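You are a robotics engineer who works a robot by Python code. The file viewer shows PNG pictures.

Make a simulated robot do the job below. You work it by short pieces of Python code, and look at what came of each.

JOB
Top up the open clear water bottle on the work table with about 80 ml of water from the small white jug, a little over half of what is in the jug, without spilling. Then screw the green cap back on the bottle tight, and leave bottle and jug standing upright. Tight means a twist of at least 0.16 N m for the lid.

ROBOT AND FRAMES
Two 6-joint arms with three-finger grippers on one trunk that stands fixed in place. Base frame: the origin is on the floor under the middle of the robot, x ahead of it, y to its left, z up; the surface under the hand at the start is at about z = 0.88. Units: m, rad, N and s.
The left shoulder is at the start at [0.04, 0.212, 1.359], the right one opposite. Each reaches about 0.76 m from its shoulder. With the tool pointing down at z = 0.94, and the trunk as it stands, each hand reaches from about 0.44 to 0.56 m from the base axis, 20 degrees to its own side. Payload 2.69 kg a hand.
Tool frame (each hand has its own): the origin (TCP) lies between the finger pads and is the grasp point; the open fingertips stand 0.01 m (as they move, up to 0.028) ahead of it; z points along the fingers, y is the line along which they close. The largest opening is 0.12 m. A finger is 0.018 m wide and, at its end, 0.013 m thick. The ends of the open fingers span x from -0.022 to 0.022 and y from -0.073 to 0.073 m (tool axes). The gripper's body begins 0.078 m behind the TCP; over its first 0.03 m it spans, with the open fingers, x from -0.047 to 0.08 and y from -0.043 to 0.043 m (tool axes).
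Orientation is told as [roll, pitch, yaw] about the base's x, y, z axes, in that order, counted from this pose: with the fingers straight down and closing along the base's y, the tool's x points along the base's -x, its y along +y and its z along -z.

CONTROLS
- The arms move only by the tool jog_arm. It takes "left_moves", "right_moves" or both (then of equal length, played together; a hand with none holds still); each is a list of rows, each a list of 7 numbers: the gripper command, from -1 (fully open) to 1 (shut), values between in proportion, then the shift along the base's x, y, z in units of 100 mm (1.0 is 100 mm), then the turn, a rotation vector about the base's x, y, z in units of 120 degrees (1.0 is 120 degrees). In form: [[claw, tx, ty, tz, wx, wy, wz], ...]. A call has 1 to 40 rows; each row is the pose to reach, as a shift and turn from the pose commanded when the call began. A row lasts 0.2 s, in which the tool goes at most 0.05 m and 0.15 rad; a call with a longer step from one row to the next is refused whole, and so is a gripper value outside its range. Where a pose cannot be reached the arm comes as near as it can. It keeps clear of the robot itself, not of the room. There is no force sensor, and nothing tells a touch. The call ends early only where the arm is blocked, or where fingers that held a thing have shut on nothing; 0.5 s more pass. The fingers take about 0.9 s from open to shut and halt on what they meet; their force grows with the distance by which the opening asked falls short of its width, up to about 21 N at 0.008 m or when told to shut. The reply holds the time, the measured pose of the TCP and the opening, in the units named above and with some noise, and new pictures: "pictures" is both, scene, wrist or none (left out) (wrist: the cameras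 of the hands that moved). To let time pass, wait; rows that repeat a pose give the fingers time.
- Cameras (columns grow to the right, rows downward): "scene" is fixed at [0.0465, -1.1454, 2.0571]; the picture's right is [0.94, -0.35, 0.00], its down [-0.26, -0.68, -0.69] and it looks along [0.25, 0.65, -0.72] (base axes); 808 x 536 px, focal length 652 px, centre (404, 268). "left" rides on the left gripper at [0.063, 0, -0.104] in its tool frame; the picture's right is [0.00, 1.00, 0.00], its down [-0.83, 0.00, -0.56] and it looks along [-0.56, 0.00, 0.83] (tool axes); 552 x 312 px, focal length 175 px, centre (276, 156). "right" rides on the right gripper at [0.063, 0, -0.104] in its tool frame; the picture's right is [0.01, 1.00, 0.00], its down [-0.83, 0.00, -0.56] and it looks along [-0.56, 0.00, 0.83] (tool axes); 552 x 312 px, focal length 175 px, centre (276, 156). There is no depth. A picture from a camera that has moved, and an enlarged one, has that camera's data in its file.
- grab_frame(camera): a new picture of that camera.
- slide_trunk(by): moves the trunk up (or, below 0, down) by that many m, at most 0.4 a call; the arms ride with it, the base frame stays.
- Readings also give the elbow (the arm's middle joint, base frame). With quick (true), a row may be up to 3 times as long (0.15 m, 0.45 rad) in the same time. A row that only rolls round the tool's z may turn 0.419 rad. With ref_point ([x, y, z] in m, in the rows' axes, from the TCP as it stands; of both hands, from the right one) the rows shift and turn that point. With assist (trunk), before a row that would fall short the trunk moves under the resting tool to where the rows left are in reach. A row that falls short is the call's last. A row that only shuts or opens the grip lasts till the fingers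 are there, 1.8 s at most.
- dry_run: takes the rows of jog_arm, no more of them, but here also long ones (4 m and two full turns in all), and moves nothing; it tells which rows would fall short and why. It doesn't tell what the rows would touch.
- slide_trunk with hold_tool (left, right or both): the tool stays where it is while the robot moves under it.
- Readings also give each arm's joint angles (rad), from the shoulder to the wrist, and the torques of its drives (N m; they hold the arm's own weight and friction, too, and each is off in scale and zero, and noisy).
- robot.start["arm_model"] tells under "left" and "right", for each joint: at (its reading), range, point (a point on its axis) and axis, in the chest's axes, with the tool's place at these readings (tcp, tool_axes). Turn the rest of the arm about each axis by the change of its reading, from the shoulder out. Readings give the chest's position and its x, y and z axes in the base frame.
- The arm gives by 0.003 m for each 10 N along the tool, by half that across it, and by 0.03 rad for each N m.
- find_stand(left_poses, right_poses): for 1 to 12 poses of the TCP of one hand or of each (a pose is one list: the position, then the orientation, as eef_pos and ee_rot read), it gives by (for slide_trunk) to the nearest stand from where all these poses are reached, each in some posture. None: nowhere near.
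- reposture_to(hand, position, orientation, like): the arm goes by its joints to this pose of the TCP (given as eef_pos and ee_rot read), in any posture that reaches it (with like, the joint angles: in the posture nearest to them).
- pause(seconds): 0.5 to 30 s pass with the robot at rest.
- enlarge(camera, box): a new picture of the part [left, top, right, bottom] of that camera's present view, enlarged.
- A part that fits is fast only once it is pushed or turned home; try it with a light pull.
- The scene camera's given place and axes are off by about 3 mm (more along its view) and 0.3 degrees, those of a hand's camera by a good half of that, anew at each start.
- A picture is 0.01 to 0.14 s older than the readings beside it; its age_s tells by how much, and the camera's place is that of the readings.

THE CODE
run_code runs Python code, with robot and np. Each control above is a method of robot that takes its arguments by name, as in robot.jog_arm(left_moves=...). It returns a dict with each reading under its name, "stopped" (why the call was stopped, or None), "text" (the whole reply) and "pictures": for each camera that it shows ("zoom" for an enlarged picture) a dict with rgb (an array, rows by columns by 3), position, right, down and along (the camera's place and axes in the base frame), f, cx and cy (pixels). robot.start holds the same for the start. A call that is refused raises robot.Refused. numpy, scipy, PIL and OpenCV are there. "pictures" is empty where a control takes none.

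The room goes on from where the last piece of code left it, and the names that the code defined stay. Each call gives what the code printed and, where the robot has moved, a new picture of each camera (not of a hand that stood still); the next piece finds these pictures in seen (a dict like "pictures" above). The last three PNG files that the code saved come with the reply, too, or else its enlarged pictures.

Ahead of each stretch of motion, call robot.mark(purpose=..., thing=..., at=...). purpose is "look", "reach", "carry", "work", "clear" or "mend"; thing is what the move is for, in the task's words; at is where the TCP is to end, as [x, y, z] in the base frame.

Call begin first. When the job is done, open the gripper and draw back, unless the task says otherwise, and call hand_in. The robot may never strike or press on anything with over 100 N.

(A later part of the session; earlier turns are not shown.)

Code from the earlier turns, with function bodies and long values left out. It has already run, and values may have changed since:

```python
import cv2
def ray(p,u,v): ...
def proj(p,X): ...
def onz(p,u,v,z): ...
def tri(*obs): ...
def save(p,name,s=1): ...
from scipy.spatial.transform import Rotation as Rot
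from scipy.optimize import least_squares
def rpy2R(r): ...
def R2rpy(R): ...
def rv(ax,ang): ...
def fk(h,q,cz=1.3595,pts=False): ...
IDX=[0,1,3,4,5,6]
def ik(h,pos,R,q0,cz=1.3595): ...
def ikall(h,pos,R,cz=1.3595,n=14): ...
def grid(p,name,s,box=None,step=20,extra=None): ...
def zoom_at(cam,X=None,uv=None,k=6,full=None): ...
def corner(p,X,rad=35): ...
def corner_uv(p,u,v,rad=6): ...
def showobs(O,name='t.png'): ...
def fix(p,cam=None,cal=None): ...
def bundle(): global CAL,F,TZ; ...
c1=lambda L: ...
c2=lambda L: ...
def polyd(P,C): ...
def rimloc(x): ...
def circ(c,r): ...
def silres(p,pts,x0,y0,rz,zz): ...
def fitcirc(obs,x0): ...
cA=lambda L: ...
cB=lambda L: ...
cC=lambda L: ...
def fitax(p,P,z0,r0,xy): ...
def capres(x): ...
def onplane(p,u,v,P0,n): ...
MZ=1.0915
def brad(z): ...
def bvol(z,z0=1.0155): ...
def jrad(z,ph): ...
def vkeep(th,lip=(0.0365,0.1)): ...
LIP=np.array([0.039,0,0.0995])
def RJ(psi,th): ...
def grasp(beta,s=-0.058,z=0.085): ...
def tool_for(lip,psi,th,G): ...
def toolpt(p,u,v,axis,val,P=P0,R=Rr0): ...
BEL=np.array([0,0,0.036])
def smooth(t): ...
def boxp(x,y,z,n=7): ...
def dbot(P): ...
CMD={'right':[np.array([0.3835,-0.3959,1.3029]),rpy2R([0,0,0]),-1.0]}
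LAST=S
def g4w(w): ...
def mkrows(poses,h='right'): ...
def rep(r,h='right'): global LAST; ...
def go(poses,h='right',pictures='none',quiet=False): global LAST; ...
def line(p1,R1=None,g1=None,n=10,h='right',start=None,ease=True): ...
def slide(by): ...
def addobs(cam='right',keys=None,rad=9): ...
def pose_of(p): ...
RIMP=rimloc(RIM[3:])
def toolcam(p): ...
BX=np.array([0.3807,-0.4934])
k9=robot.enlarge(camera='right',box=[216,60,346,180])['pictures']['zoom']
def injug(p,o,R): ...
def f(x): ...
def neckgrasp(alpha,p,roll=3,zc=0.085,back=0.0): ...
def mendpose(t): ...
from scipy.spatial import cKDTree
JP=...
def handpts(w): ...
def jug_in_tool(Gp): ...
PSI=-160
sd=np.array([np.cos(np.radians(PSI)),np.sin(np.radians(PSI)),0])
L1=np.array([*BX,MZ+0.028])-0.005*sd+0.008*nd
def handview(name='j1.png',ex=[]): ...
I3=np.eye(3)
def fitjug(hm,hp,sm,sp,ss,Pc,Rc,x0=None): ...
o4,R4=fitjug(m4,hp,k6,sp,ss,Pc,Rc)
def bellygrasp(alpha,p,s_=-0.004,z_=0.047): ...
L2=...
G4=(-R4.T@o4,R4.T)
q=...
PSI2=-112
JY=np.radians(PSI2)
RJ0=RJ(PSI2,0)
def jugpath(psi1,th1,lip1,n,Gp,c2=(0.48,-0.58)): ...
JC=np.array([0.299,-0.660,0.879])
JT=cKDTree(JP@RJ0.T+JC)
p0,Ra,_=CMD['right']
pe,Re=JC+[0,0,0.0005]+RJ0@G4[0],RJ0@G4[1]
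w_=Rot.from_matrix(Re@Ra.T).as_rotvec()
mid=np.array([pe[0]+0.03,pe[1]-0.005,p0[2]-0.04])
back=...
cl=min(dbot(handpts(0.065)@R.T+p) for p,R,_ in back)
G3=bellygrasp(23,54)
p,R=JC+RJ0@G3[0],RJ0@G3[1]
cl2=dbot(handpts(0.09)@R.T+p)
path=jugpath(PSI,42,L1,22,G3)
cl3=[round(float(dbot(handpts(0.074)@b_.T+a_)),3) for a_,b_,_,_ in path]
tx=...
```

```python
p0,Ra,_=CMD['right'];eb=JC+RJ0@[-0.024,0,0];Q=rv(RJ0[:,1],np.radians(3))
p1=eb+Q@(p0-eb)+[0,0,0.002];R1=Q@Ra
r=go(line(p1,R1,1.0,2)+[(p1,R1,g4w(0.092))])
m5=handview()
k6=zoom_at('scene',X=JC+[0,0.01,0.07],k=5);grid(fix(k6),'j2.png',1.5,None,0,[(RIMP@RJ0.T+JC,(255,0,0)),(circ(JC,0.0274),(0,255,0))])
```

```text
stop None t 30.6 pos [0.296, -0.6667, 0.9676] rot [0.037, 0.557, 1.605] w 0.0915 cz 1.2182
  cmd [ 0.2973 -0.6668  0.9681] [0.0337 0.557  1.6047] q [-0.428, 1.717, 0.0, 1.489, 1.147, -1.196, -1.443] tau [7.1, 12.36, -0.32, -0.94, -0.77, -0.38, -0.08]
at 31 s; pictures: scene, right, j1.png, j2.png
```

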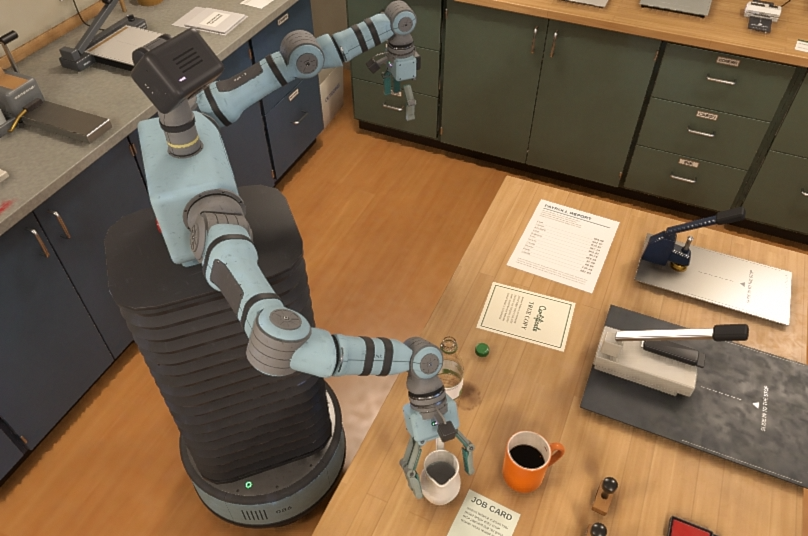

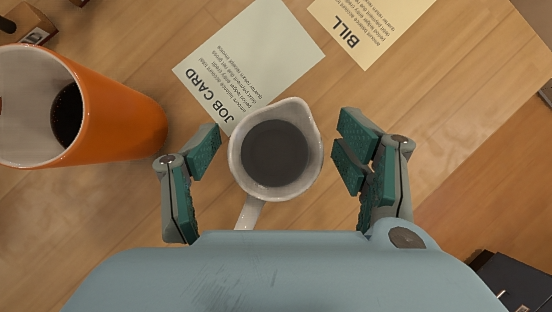

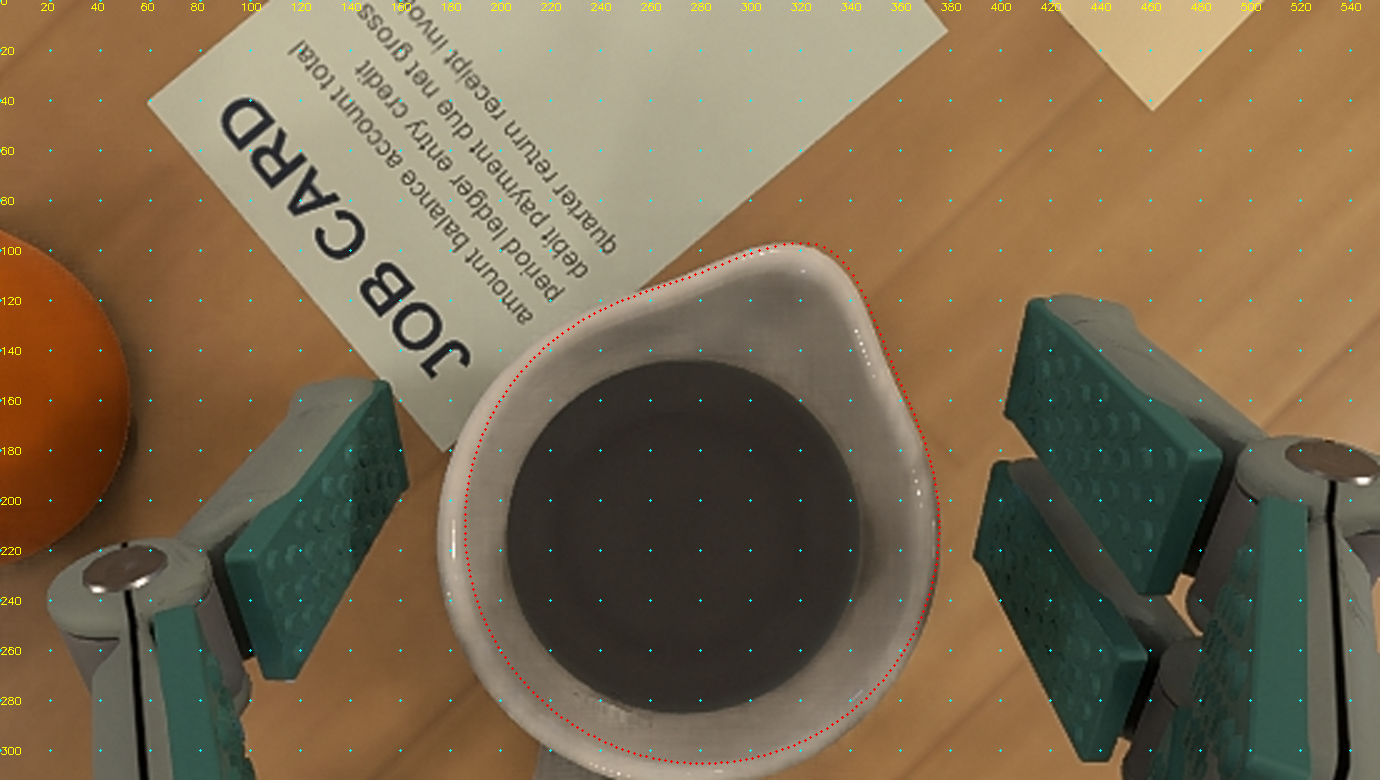

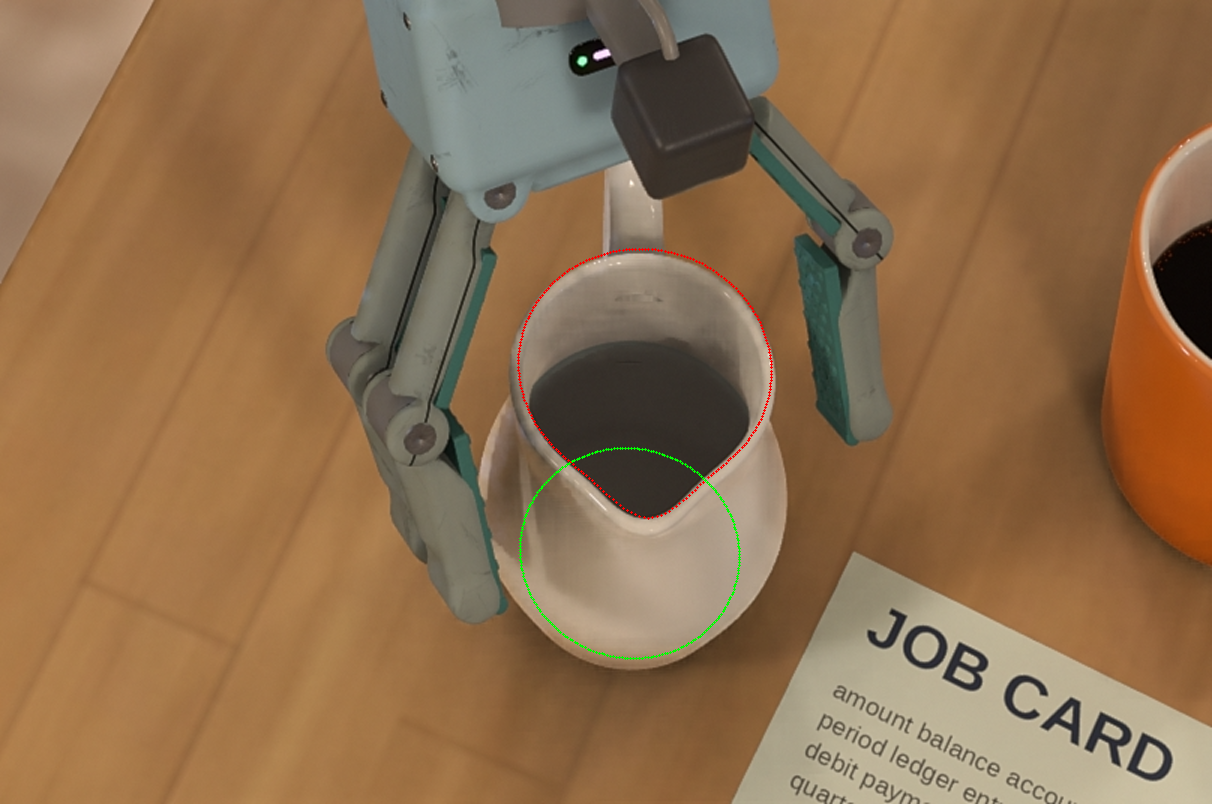

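```python
hp=np.array([(449,530),(468,435),(510,372),(570,328),(650,300),(730,270),(790,255),(830,268),(855,310),(880,378),(908,445),(926,530),(915,615),(875,692),(800,748),(700,771),(600,750),(520,697),(468,618)])/2.5
sp=np.array([(517,370),(530,315),(575,272),(640,257),(705,272),(755,320),(769,378),(755,432),(715,478),(675,517),(645,529),(615,516),(575,478),(535,430)])/1.5
Pc,Rc=np.array([0.2966,-0.6668,0.9678]),rpy2R([0.037,0.557,1.605]);Hc=toolcam(m5);Sc=fix(k6)
def f(x):
    Pw=RIMP@RJ(x[2]*1000,0).T+[x[0],x[1],0.879]
    return np.r_[0.3*polyd(hp,proj(Hc,(Pw-Pc-x[3:])@Rc)),0.4*polyd(sp,proj(Sc,Pw)),x[3:]*200]
s=least_squares(f,[0.298,-0.662,-0.112,0,0,0],x_scale=0.001);print(s.x,np.std(s.fun))
JC=np.array([s.x[0],s.x[1],0.879])-0.7*s.x[3:];PSI2=s.x[2]*1000;JY=np.radians(PSI2);RJ0=RJ(PSI2,0);JT=cKDTree(JP@RJ0.T+JC)
G3=bellygrasp(23,54);PG3,RG3=JC+RJ0@G3[0],RJ0@G3[1]
poses=line(PG3,RG3,g4w(0.088),4)
cl=[round(JT.query(handpts(0.09)@R.T+p)[0].min(),4) for p,R,_ in poses]
path=jugpath(PSI,42,L1,24,G3)
tx=robot.dry_run(right_moves=mkrows(poses+[(a_,b_,1.0) for a_,b_,_,_ in path]+[(*tool_for(L2,PSI,th,G3),1.0) for th in (50,58,66,72)]))['text'];print(cl,tx)
if 'every row' in tx and min(cl)>0.004 and np.std(s.fun)<0.7:
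    robot.mark(purpose='mend',thing='small white jug',at=PG3.tolist())
    r=go(poses+[(PG3,RG3,1.0)])
    ot,Rt=jug_in_tool(G3)
    def handview(name='j1.png',ex=[],box=[136,15,416,175]):
        m=robot.enlarge(camera='right',box=box)['pictures']['zoom'];m['cam']='right'
        grid(toolcam(m),name,2.5,None,20,[(RIMP@Rt.T+ot,(255,0,0))]+ex);return m
    m6=handview()
    k6=zoom_at('scene',X=JC+[0,0.01,0.07],k=5);grid(fix(k6),'j2.png',1.5,None,0,[(RIMP@RJ0.T+JC,(255,0,0))])
```

```text
[ 0.2978 -0.6618 -0.1128 -0.0004  0.0014 -0.0006] 0.41064218893780113
[np.float64(0.0107), np.float64(0.0096), np.float64(0.0093), np.float64(0.0093)] every row is in reach
stop None t 32.9 pos [0.2975, -0.6429, 0.9479] rot [0.005, 0.627, 1.575] w 0.0693 cz 1.2182
  cmd [ 0.298  -0.6438  0.9471] [0.     0.6283 1.5737] q [-0.56, 1.765, 0.0, 1.628, 1.033, -1.157, -1.166] tau [7.25, 10.45, -0.47, -0.97, -0.74, -0.22, -0.11]
at 33 s; pictures: scene, right, j1.png, j2.png
```

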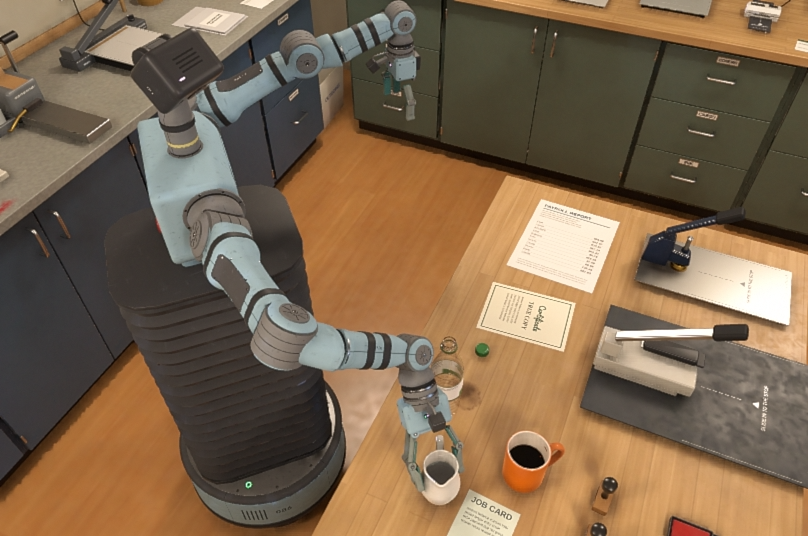

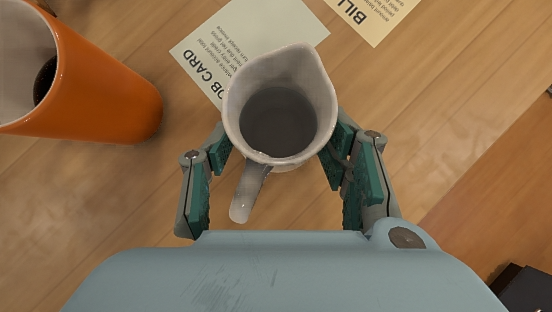

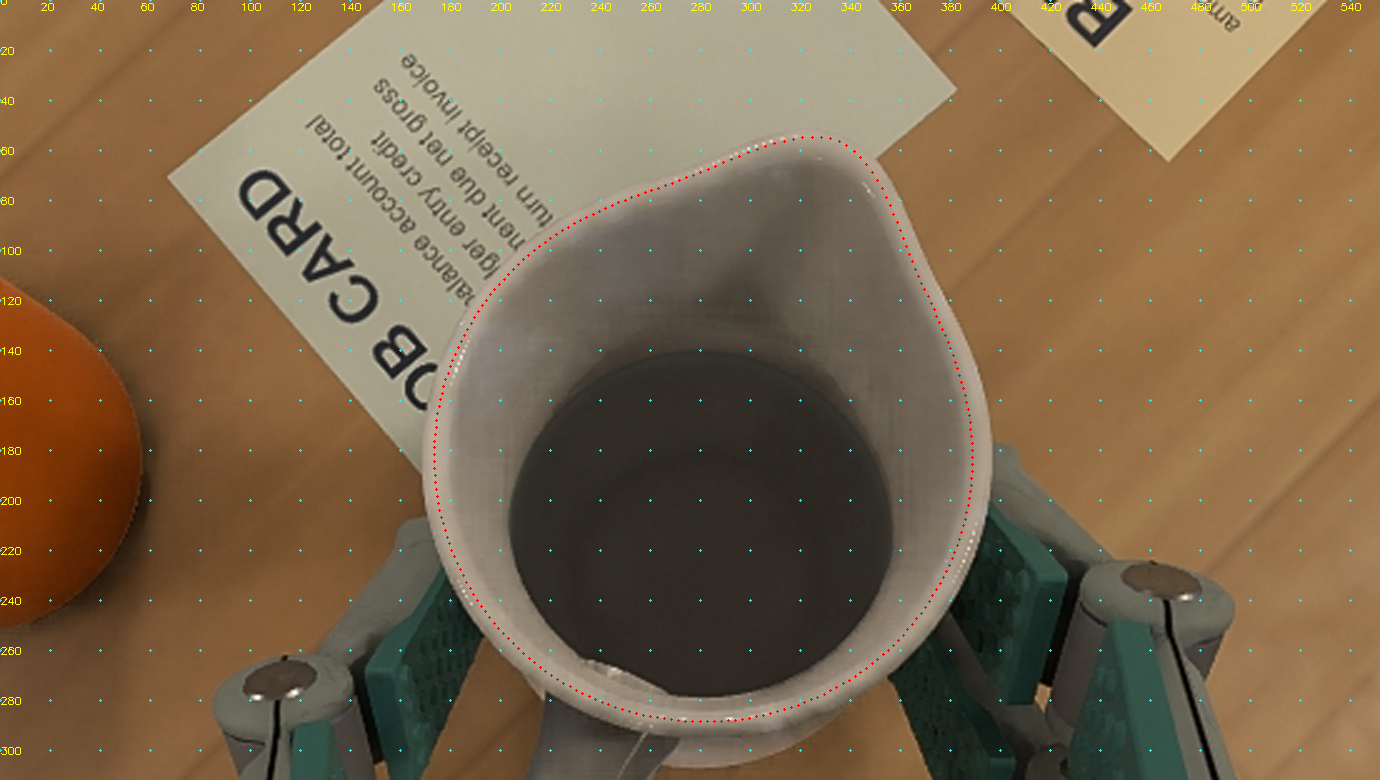

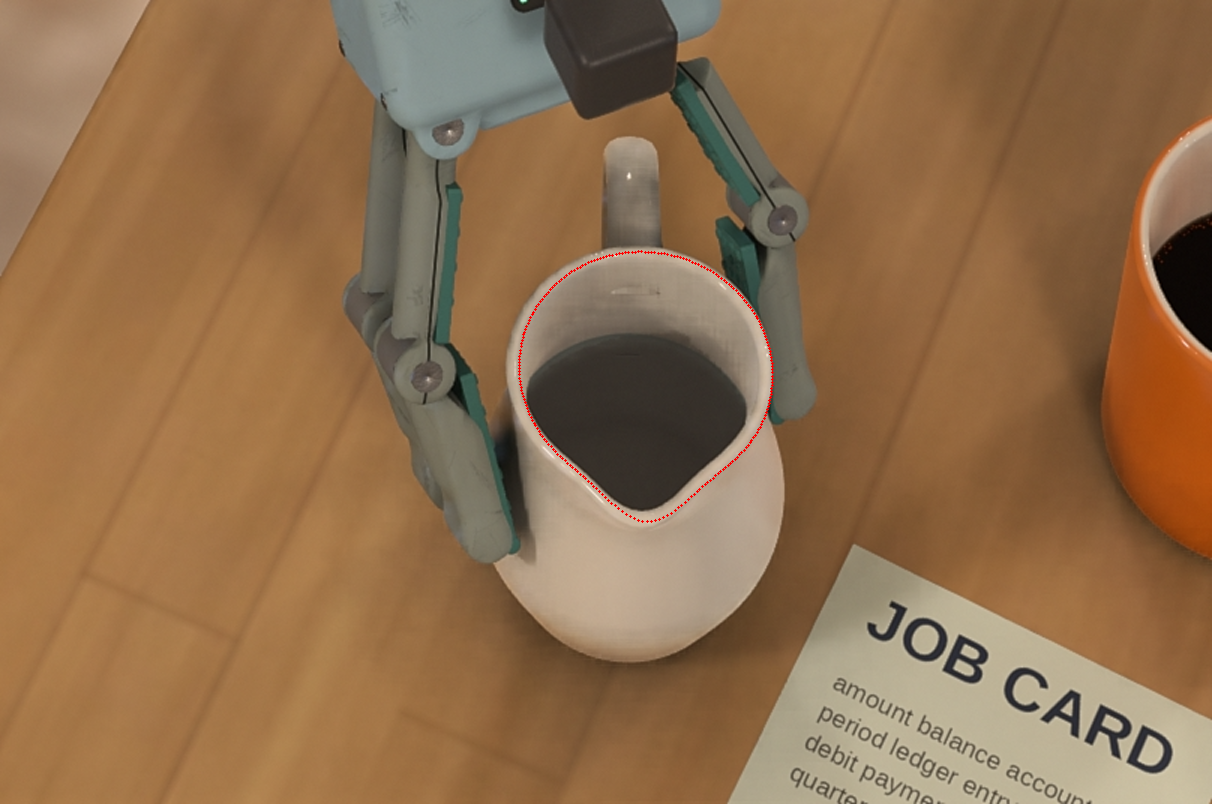

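```python
poses=[(p,R,1.0) for p,R,o,Rj in path]
print([round(float(np.degrees(np.arccos(Rj[2,2])))) for p,R,o,Rj in path])
robot.mark(purpose='carry',thing='small white jug',at=poses[-1][0].tolist())
r=go(poses[:4])
m7=handview()
```

```text
[0, 0, 0, 2, 5, 8, 12, 16, 20, 25, 29, 32, 35, 38, 40, 41, 42, 42, 42, 42, 42, 42, 42, 42]
stop None t 34.1 pos [0.3099, -0.6461, 0.9782] rot [-0.016, 0.589, 1.565] w 0.0693 cz 1.2188
  cmd [ 0.3108 -0.6464  0.9777] [-0.0176  0.5938  1.5636] q [-0.415, 1.751, 0.0, 1.592, 1.11, -1.227, -1.304] tau [7.74, 13.14, -0.34, -1.33, -1.26, -0.35, -0.08]
at 34 s; pictures: scene, right, j1.png
```

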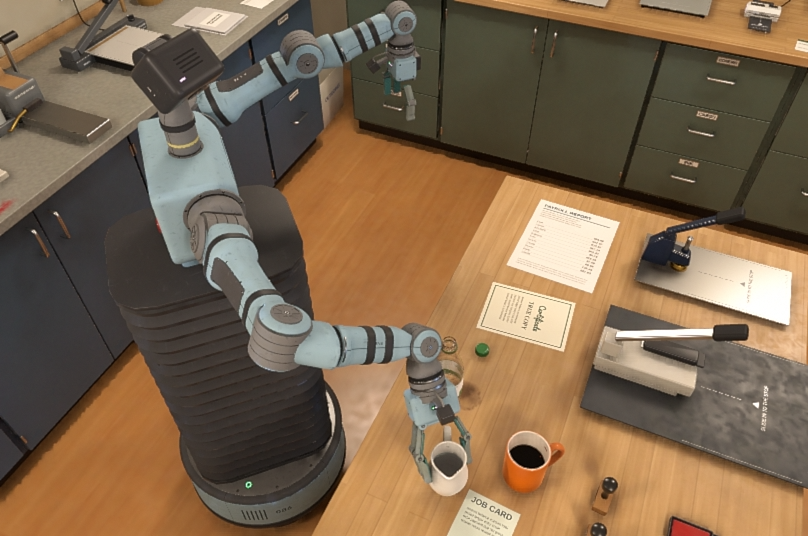

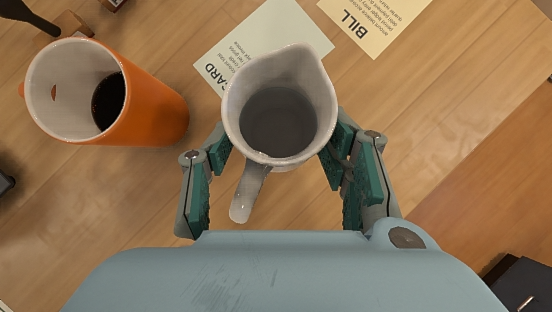

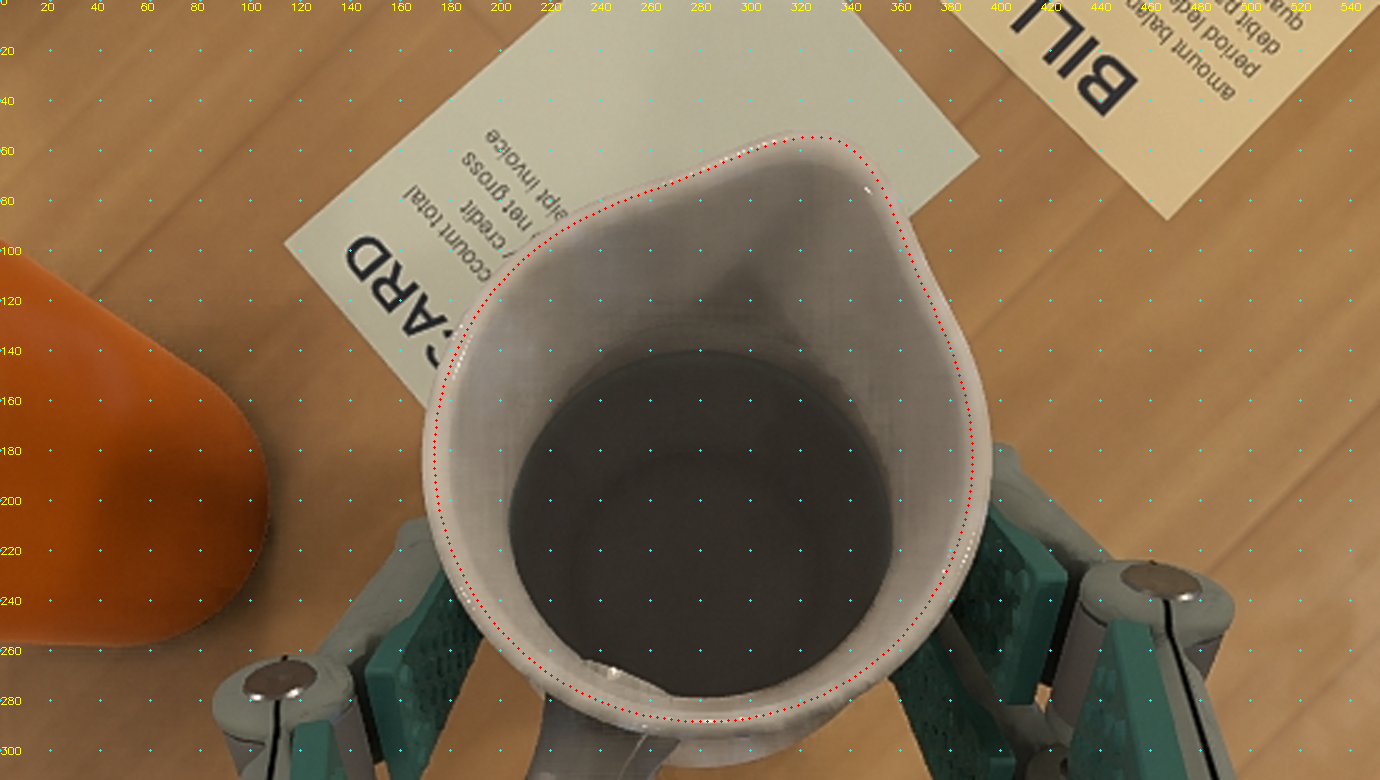

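```python
def slipcheck(ref):
    m=robot.enlarge(camera='right',box=[136,15,416,175])['pictures']['zoom']
    def ed(p):
        g_=cv2.GaussianBlur(np.array(p['rgb']).astype(np.float32).mean(-1),(0,0),1);return cv2.magnitude(cv2.Sobel(g_,-1,1,0),cv2.Sobel(g_,-1,0,1))**0.5
    a_,b_=ed(ref),ed(m);out=[]
    for (u0,v0,u1,v1) in ((225,274,340,298),):
        rs=cv2.matchTemplate(b_[v0-14:v1+14,u0-14:u1+14],a_[v0:v1,u0:u1],cv2.TM_CCOEFF_NORMED);_,mx,_,lc=cv2.minMaxLoc(rs);out=(lc[0]-14,lc[1]-14,round(mx,2))
    return out
r=go(poses[4:14])
sl=slipcheck(m7);print(sl)
if abs(sl[0])<=2 and abs(sl[1])<=2 and sl[2]>0.3:
    r=go(poses[14:]);print(slipcheck(m7))
Pc,Rc=CMD['right'][:2]
m8=handview(ex=[((circ([*BX,MZ],0.0127)-Pc)@Rc,(0,0,255))])
k6=zoom_at('scene',X=[BX[0]+0.01,BX[1],MZ],k=6);grid(fix(k6),'j2.png',1.75,None,0,[((RIMP@Rt.T+ot)@Rc.T+Pc,(255,0,0)),(circ([*BX,MZ],0.0127)[::3],(0,0,255))])
```

```text
stop None t 36.6 pos [0.4199, -0.5825, 1.1262] rot [-0.241, 0.005, 1.009] w 0.0693 cz 1.2188
  cmd [ 0.4216 -0.5826  1.1262] [-0.2425  0.006   1.0117] q [-0.579, 2.267, 0.0, 1.004, 2.395, -1.157, -1.431] tau [12.06, 10.07, -0.37, -4.69, -0.13, 0.39, -0.1]
(-2, 6, 0.22)
at 37 s; pictures: scene, right, j1.png, j2.png
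```

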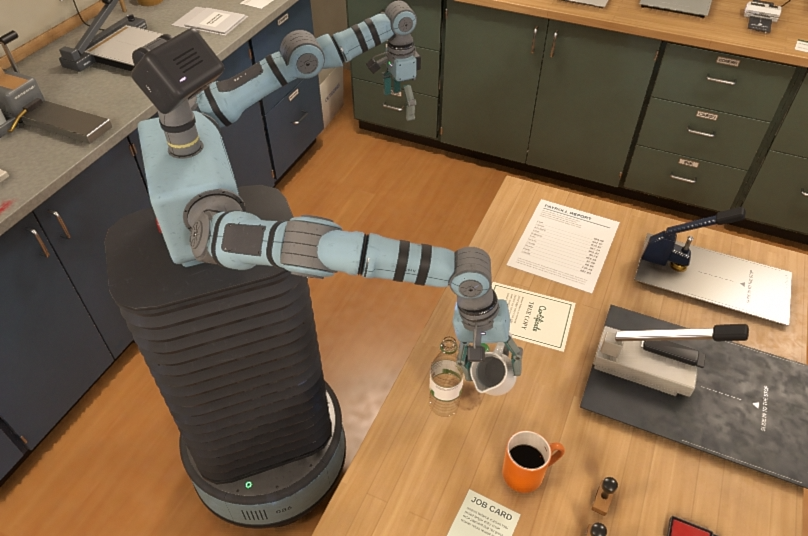

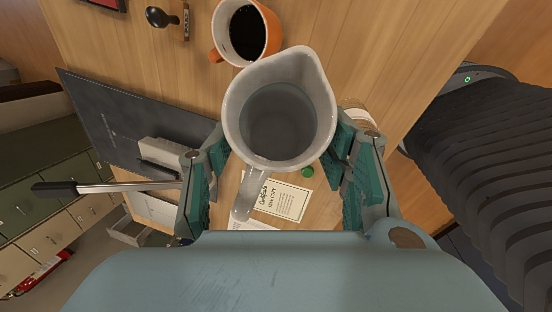

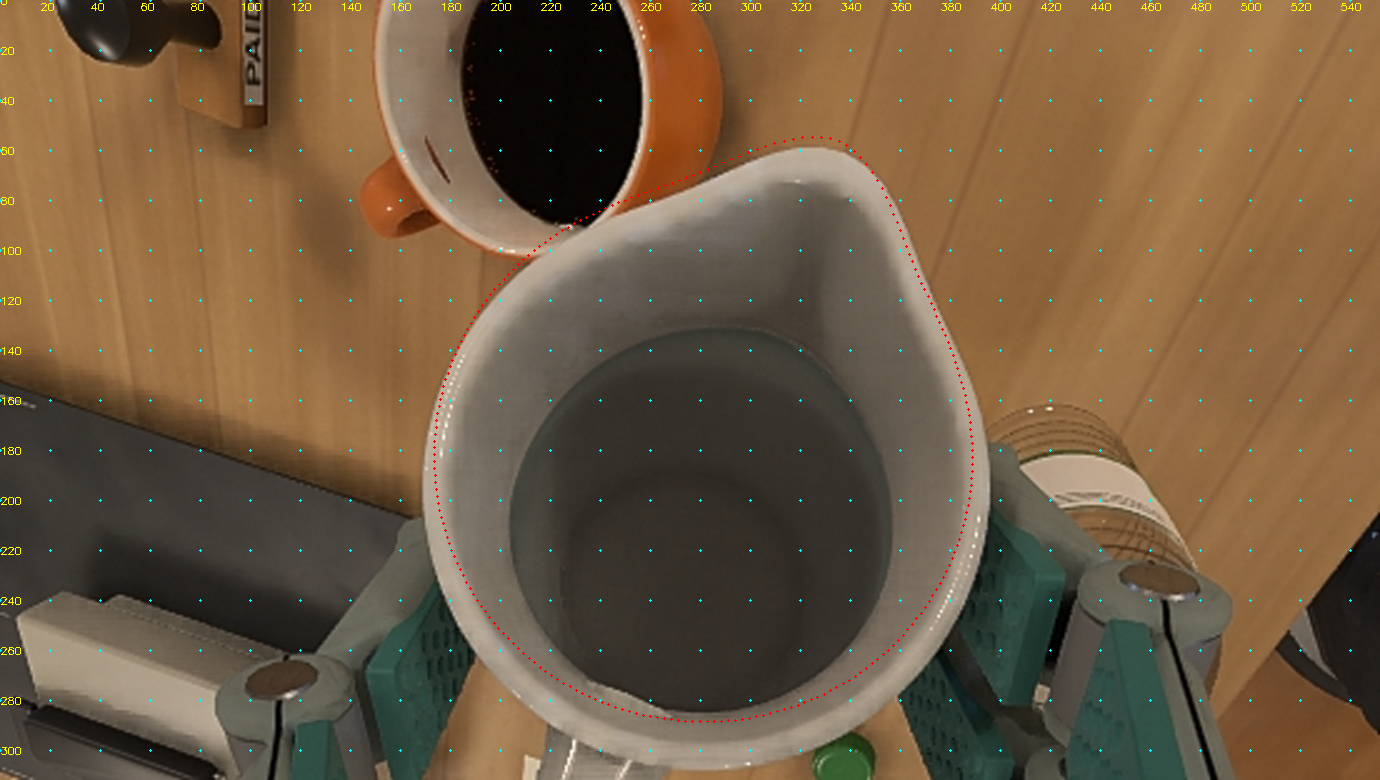

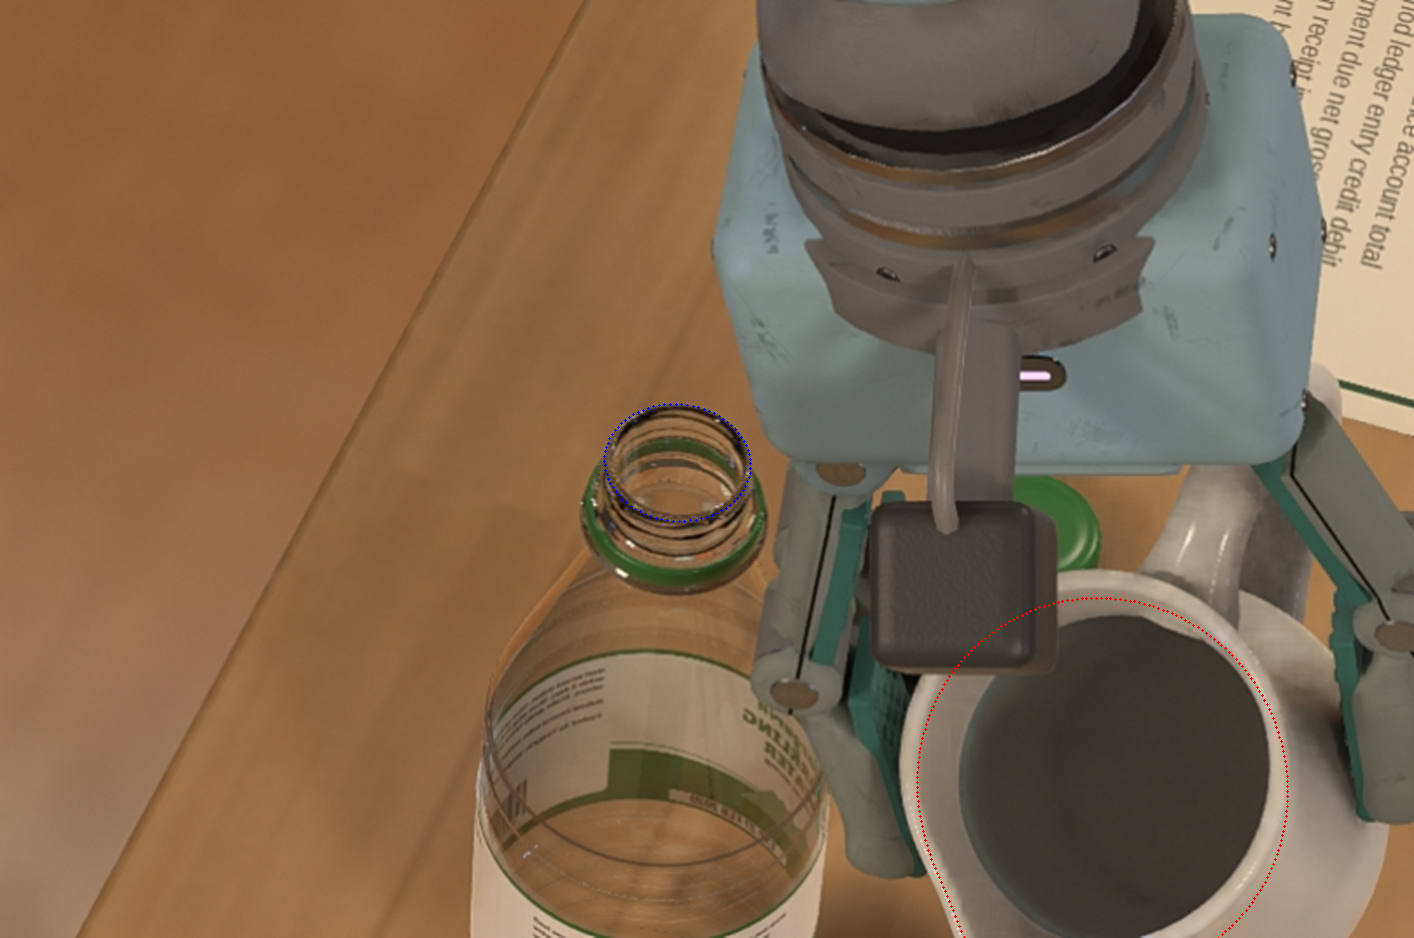

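```python
from scipy.ndimage import map_coordinates
def tube_out(cam,C,rad=0.0015):
    T=np.gradient(C,axis=0);V=C-cam['position'];N=np.cross(T,V);N/=np.linalg.norm(N,axis=1)[:,None]
    N*=np.sign(((C-C.mean(0))*N).sum(1))[:,None];return proj(cam,C+rad*N)
def edgepts(m,cam,C,rng=8,sel=None):
    P=tube_out(cam,C);T=np.gradient(P,axis=0);N=np.stack([T[:,1],-T[:,0]],1);N/=np.linalg.norm(N,axis=1)[:,None];N*=np.sign(((P-P.mean(0))*N).sum(1))[:,None]
    lab=cv2.cvtColor(np.array(m['rgb']).astype(np.uint8),cv2.COLOR_RGB2LAB).astype(np.float32)*np.array([0.25,1,1],np.float32);lab=cv2.GaussianBlur(lab,(0,0),0.8)
    t=np.arange(-rng,rng+0.01,0.25);out=[];idx=[]
    for i in range(0,240,2):
        if sel is not None and not sel[i]: continue
        L=P[i]+t[:,None]*N[i]-0.5
        if L.min()<1 or L[:,1].max()>lab.shape[0]-2: continue
        v=np.stack([map_coordinates(lab[:,:,c_],[L[:,1],L[:,0]],order=3) for c_ in range(3)],1);gm=np.linalg.norm(np.gradient(v,axis=0),axis=1);j=gm.argmax()
        if gm[j]>0.5 and 0<j<len(t)-1: out.append(L[j]+0.5);idx.append(i)
    return np.array(out),idx
def fithand(m,o0,R0_,rng=8,name=None,wt=(1000,10),pv=np.array([0,0,0.0255])):
    cam=toolcam(m);o,R=o0,R0_
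    def un(x): Q=Rot.from_rotvec(x[3:]).as_matrix();return pv+Q@(o0-pv)+x[:3],Q@R0_
    x=np.zeros(6)
    for rg_ in (rng,3):
        P,_=edgepts(m,cam,RIMP@R.T+o,rg_)
        def f(x):
            o,R=un(x);return np.r_[polyd(P,tube_out(cam,RIMP@R.T+o)),x[:3]*wt[0],x[3:]*wt[1]*np.array([5,1,5])]
        s=least_squares(f,x,x_scale=[.001]*3+[.02]*3,loss='soft_l1',f_scale=0.7);x=s.x;o,R=un(x)
    print('fit shift mm',(x[:3]*1000).round(2),'rot deg',np.degrees(x[3:]).round(2),'med',np.median(np.abs(s.fun)).round(2),len(P))
    if name: grid(cam,name,2.5,None,0,[(RIMP@R.T+o,(255,0,0))])
    return o,R
o3,R3=jug_in_tool(G3)
o6,R6=fithand(m6,o3,R3,5)
o7,R7=fithand(m7,o3,R3,5)
Q=rv([0,1,0],np.radians(3));pv=np.array([0,0,0.0255])
m8=handview(box=[136,25,416,185])
o8,R8=fithand(m8,o7,R7,10,'j1.png')
Dm=R8@R7.T;tv=o8-Dm@o7;print('pivot',np.linalg.lstsq(I3-Dm,tv,rcond=0.05)[0])
```

```text
fit shift mm [-2.2   0.37 -2.75] rot deg [-0.35 -3.48  0.29] med 0.4 93
fit shift mm [-0.61  0.33 -1.19] rot deg [ 0.96 -0.8  -1.11] med 0.22 84
fit shift mm [-1.04 -0.19  0.12] rot deg [-0.26  2.78  0.62] med 0.19 120
pivot [ 0.0032 -0.0098  0.045 ]
at 37 s; pictures: j1.png
```

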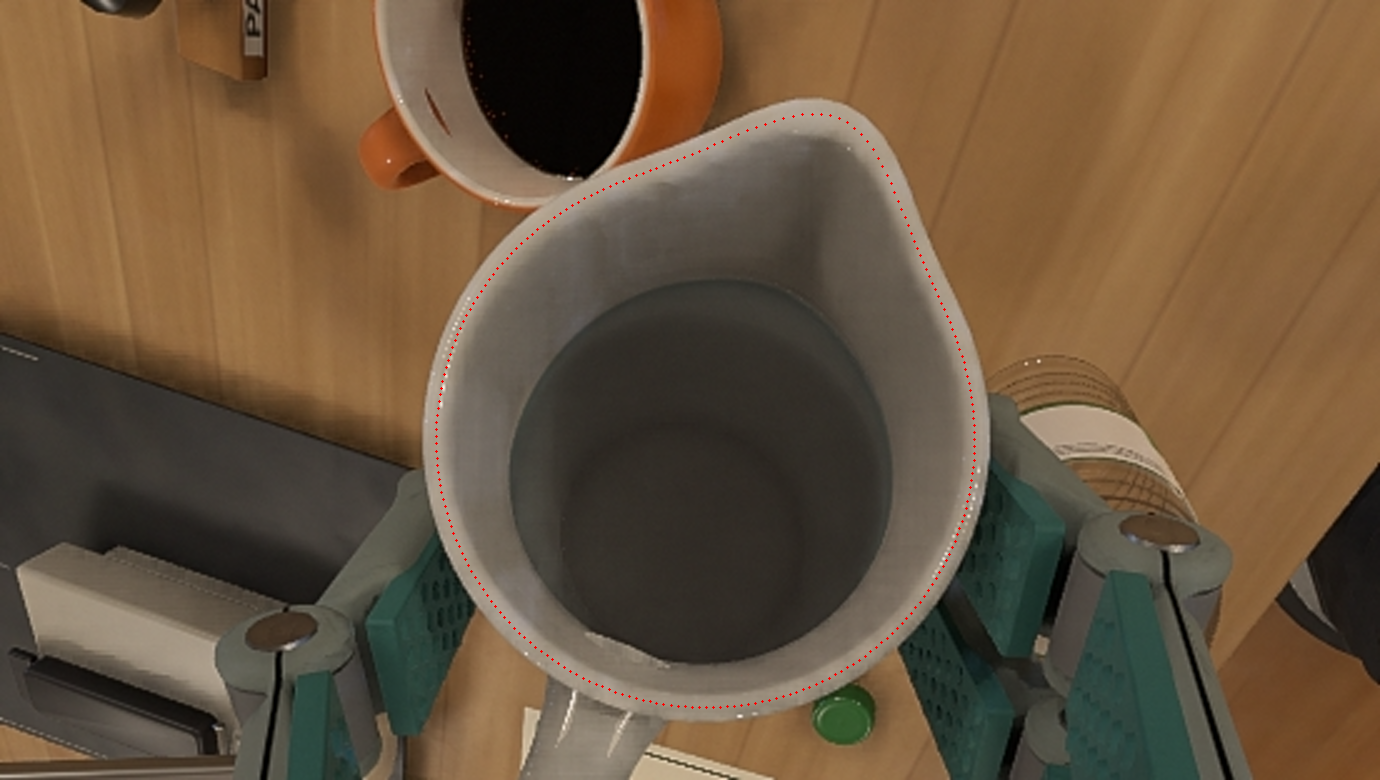

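```python
o8,R8=fithand(m8,pv+Q@(o3-pv),Q@R3,6,wt=(3000,10))
G8=(-R8.T@o8,R8.T)
path8=jugpath(PSI,44,L1,24,G8)
poses=[]
for i in range(14,24):
    u=min(1,(i-13)/7);pa,Ra=path[i][:2];pb,Rb=path8[i][:2]
    poses.append((pa+(pb-pa)*u,Rot.from_rotvec(u*Rot.from_matrix(Rb@Ra.T).as_rotvec()).as_matrix()@Ra,1.0))
print([round(float(dbot(handpts(0.07)@R.T+p)),3) for p,R,_ in poses],[round(float(dbot((JP@R8.T+o8)@R.T+p)),3) for p,R,_ in poses])
tx=robot.dry_run(right_moves=mkrows(poses))['text'];print(tx)
assert 'every row' in tx
robot.mark(purpose='carry',thing='small white jug',at=poses[-1][0].tolist())
r=go(poses)
ot,Rt=o8,R8
def look():
    global m9,k9
    Pc,Rc=CMD['right'][:2]
    m9=handview(ex=[((circ([*BX,MZ],0.0127)-Pc)@Rc,(0,0,255))],box=[126,10,436,185])
    k9=zoom_at('scene',X=[BX[0]+0.01,BX[1],MZ],k=6);grid(fix(k9),'j2.png',1.75,None,0,[((RIMP@Rt.T+ot)@Rc.T+Pc,(255,0,0)),(circ([*BX,MZ],0.0127)[::3],(0,0,255))])
look();o9,R9=fithand(m9,o8,R8,10,wt=(3000,5))
```

```text
fit shift mm [-1.47  0.02 -0.7 ] rot deg [ 0.76 -0.52 -0.4 ] med 0.18 118
[0.03, 0.027, 0.021, 0.015, 0.016, 0.02, 0.026, 0.03, 0.032, 0.032] [0.044, 0.04, 0.035, 0.032, 0.029, 0.027, 0.025, 0.024, 0.023, 0.023]
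every row is in reach
stop None t 38.9 pos [0.4424, -0.4724, 1.1363] rot [-0.26, -0.135, 0.678] w 0.0693 cz 1.2188
  cmd [ 0.443  -0.4727  1.1349] [-0.2633 -0.1381  0.6773] q [-0.421, 2.405, 0.0, 1.457, 2.316, -0.962, -0.688] tau [12.31, 8.34, -0.46, -4.62, -0.25, 0.59, -0.05]
fit shift mm [-0.05  0.04 -0.12] rot deg [-0.06 -0.14 -0.07] med 0.18 118
at 39 s; pictures: scene, right, j1.png, j2.png
```

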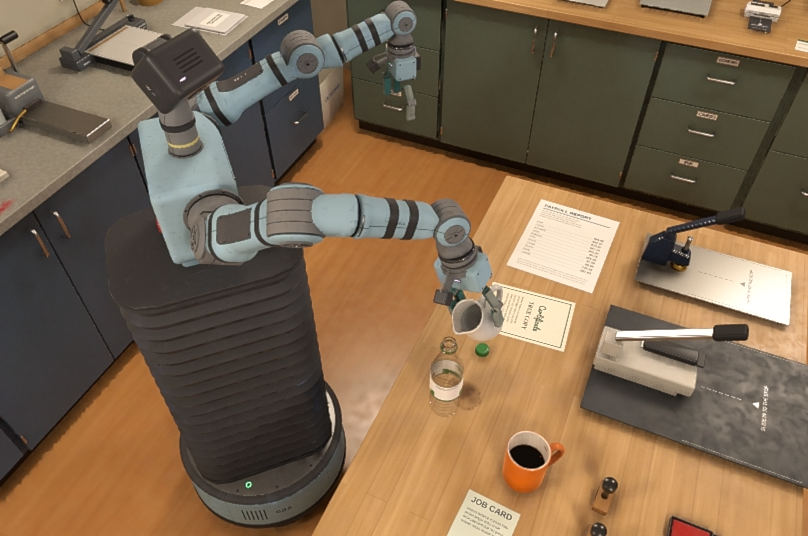

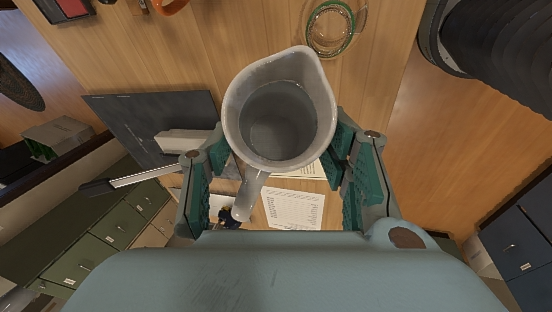

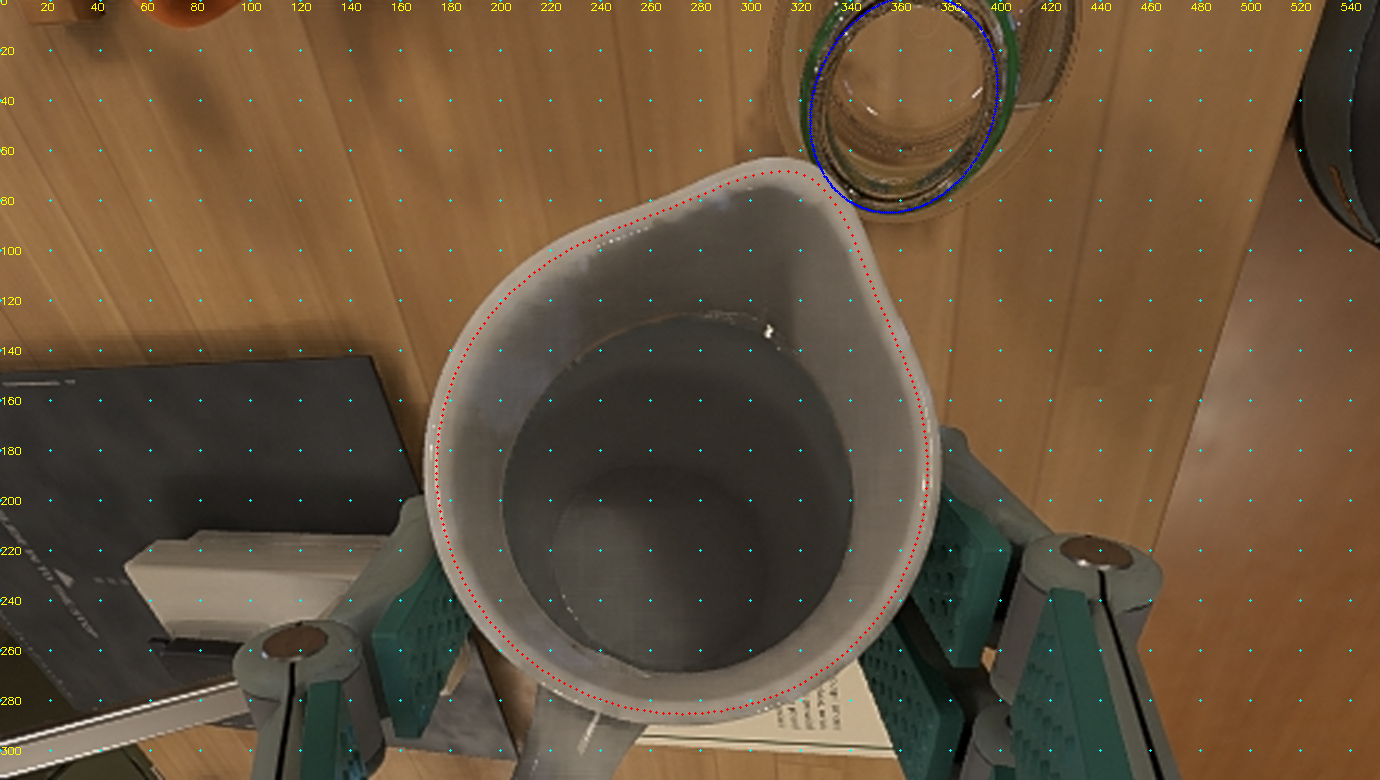

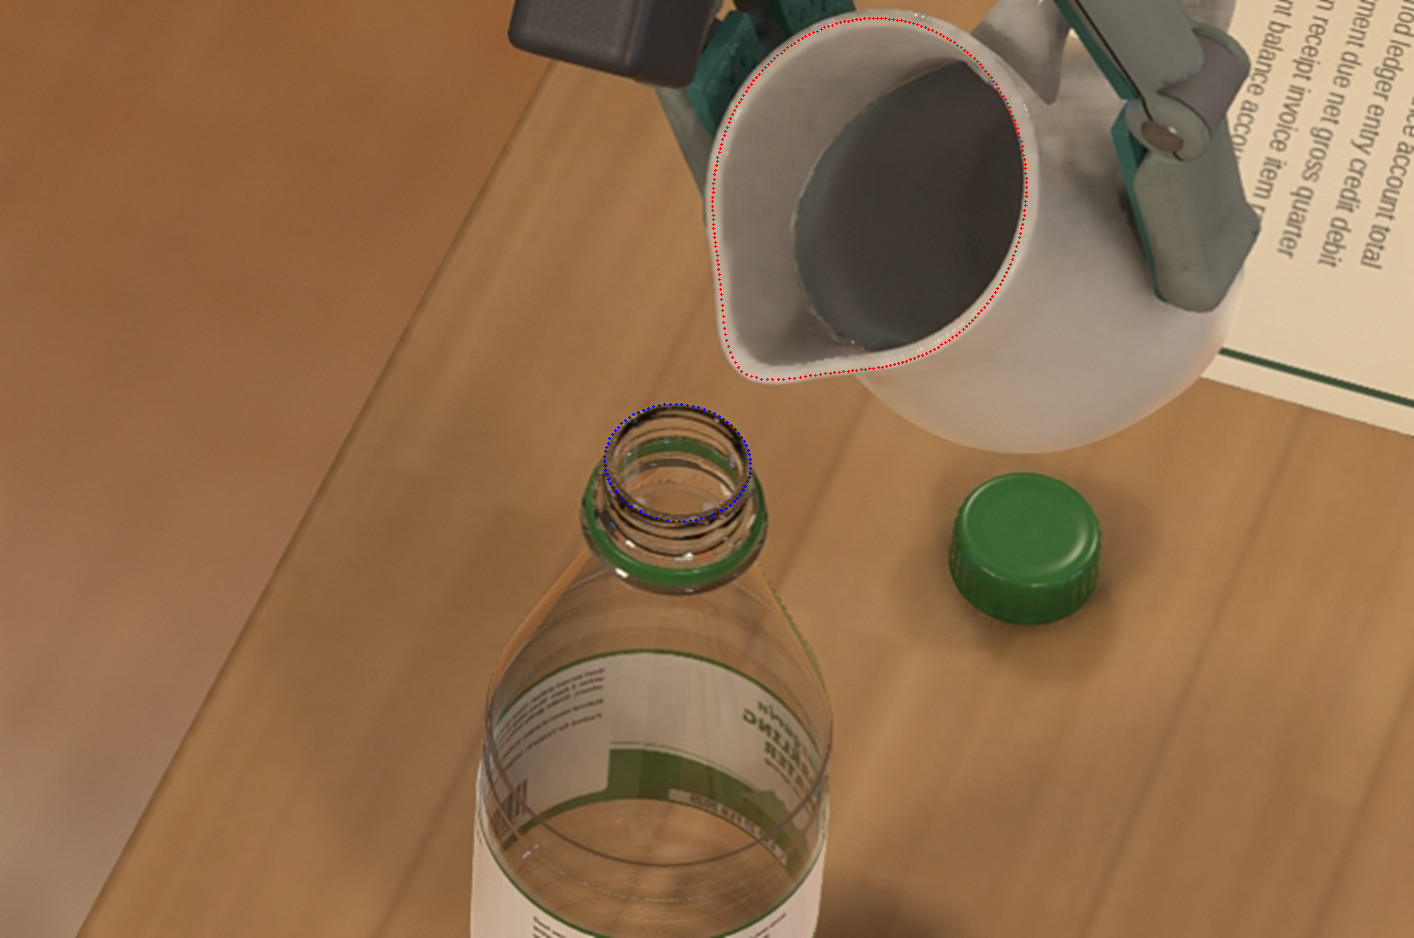

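```python
POUR=dict(lip=L1.copy(),th=44.0)
def pour_to(th,lip=None,n=5,ease=True,pictures='none'):
    l0,t0=POUR['lip'],POUR['th'];l1=l0 if lip is None else np.array(lip)
    ts=np.arange(1,n+1)/n
    ps=[(*tool_for(l0+(l1-l0)*t,PSI,t0+(th-t0)*t,G8),1.0) for t in (smooth(ts) if ease else ts)]
    r=go(ps,pictures=pictures);POUR.update(lip=l1,th=th);return r
L2=np.array([*BX,MZ+0.0085])-0.003*sd
robot.mark(purpose='work',thing='small white jug',at=tool_for(L2,PSI,66,G8)[0].tolist())
pour_to(47.5,L2,6)
look();o9,R9=fithand(m9,o8,R8,6,wt=(3000,5))
```

```text
stop None t 40.9 pos [0.4363, -0.4656, 1.1188] rot [-0.283, -0.192, 0.682] w 0.0693 cz 1.2188
  cmd [ 0.4374 -0.4663  1.1191] [-0.2833 -0.1959  0.6807] q [-0.361, 2.323, 0.0, 1.588, 2.182, -0.878, -0.569] tau [11.05, 9.62, -0.4, -4.36, -0.15, 0.6, -0.08]
fit shift mm [ 0.03 -0.1  -0.08] rot deg [ 0.19  0.08 -0.1 ] med 0.22 119
at 42 s; pictures: scene, right, j1.png, j2.png
```

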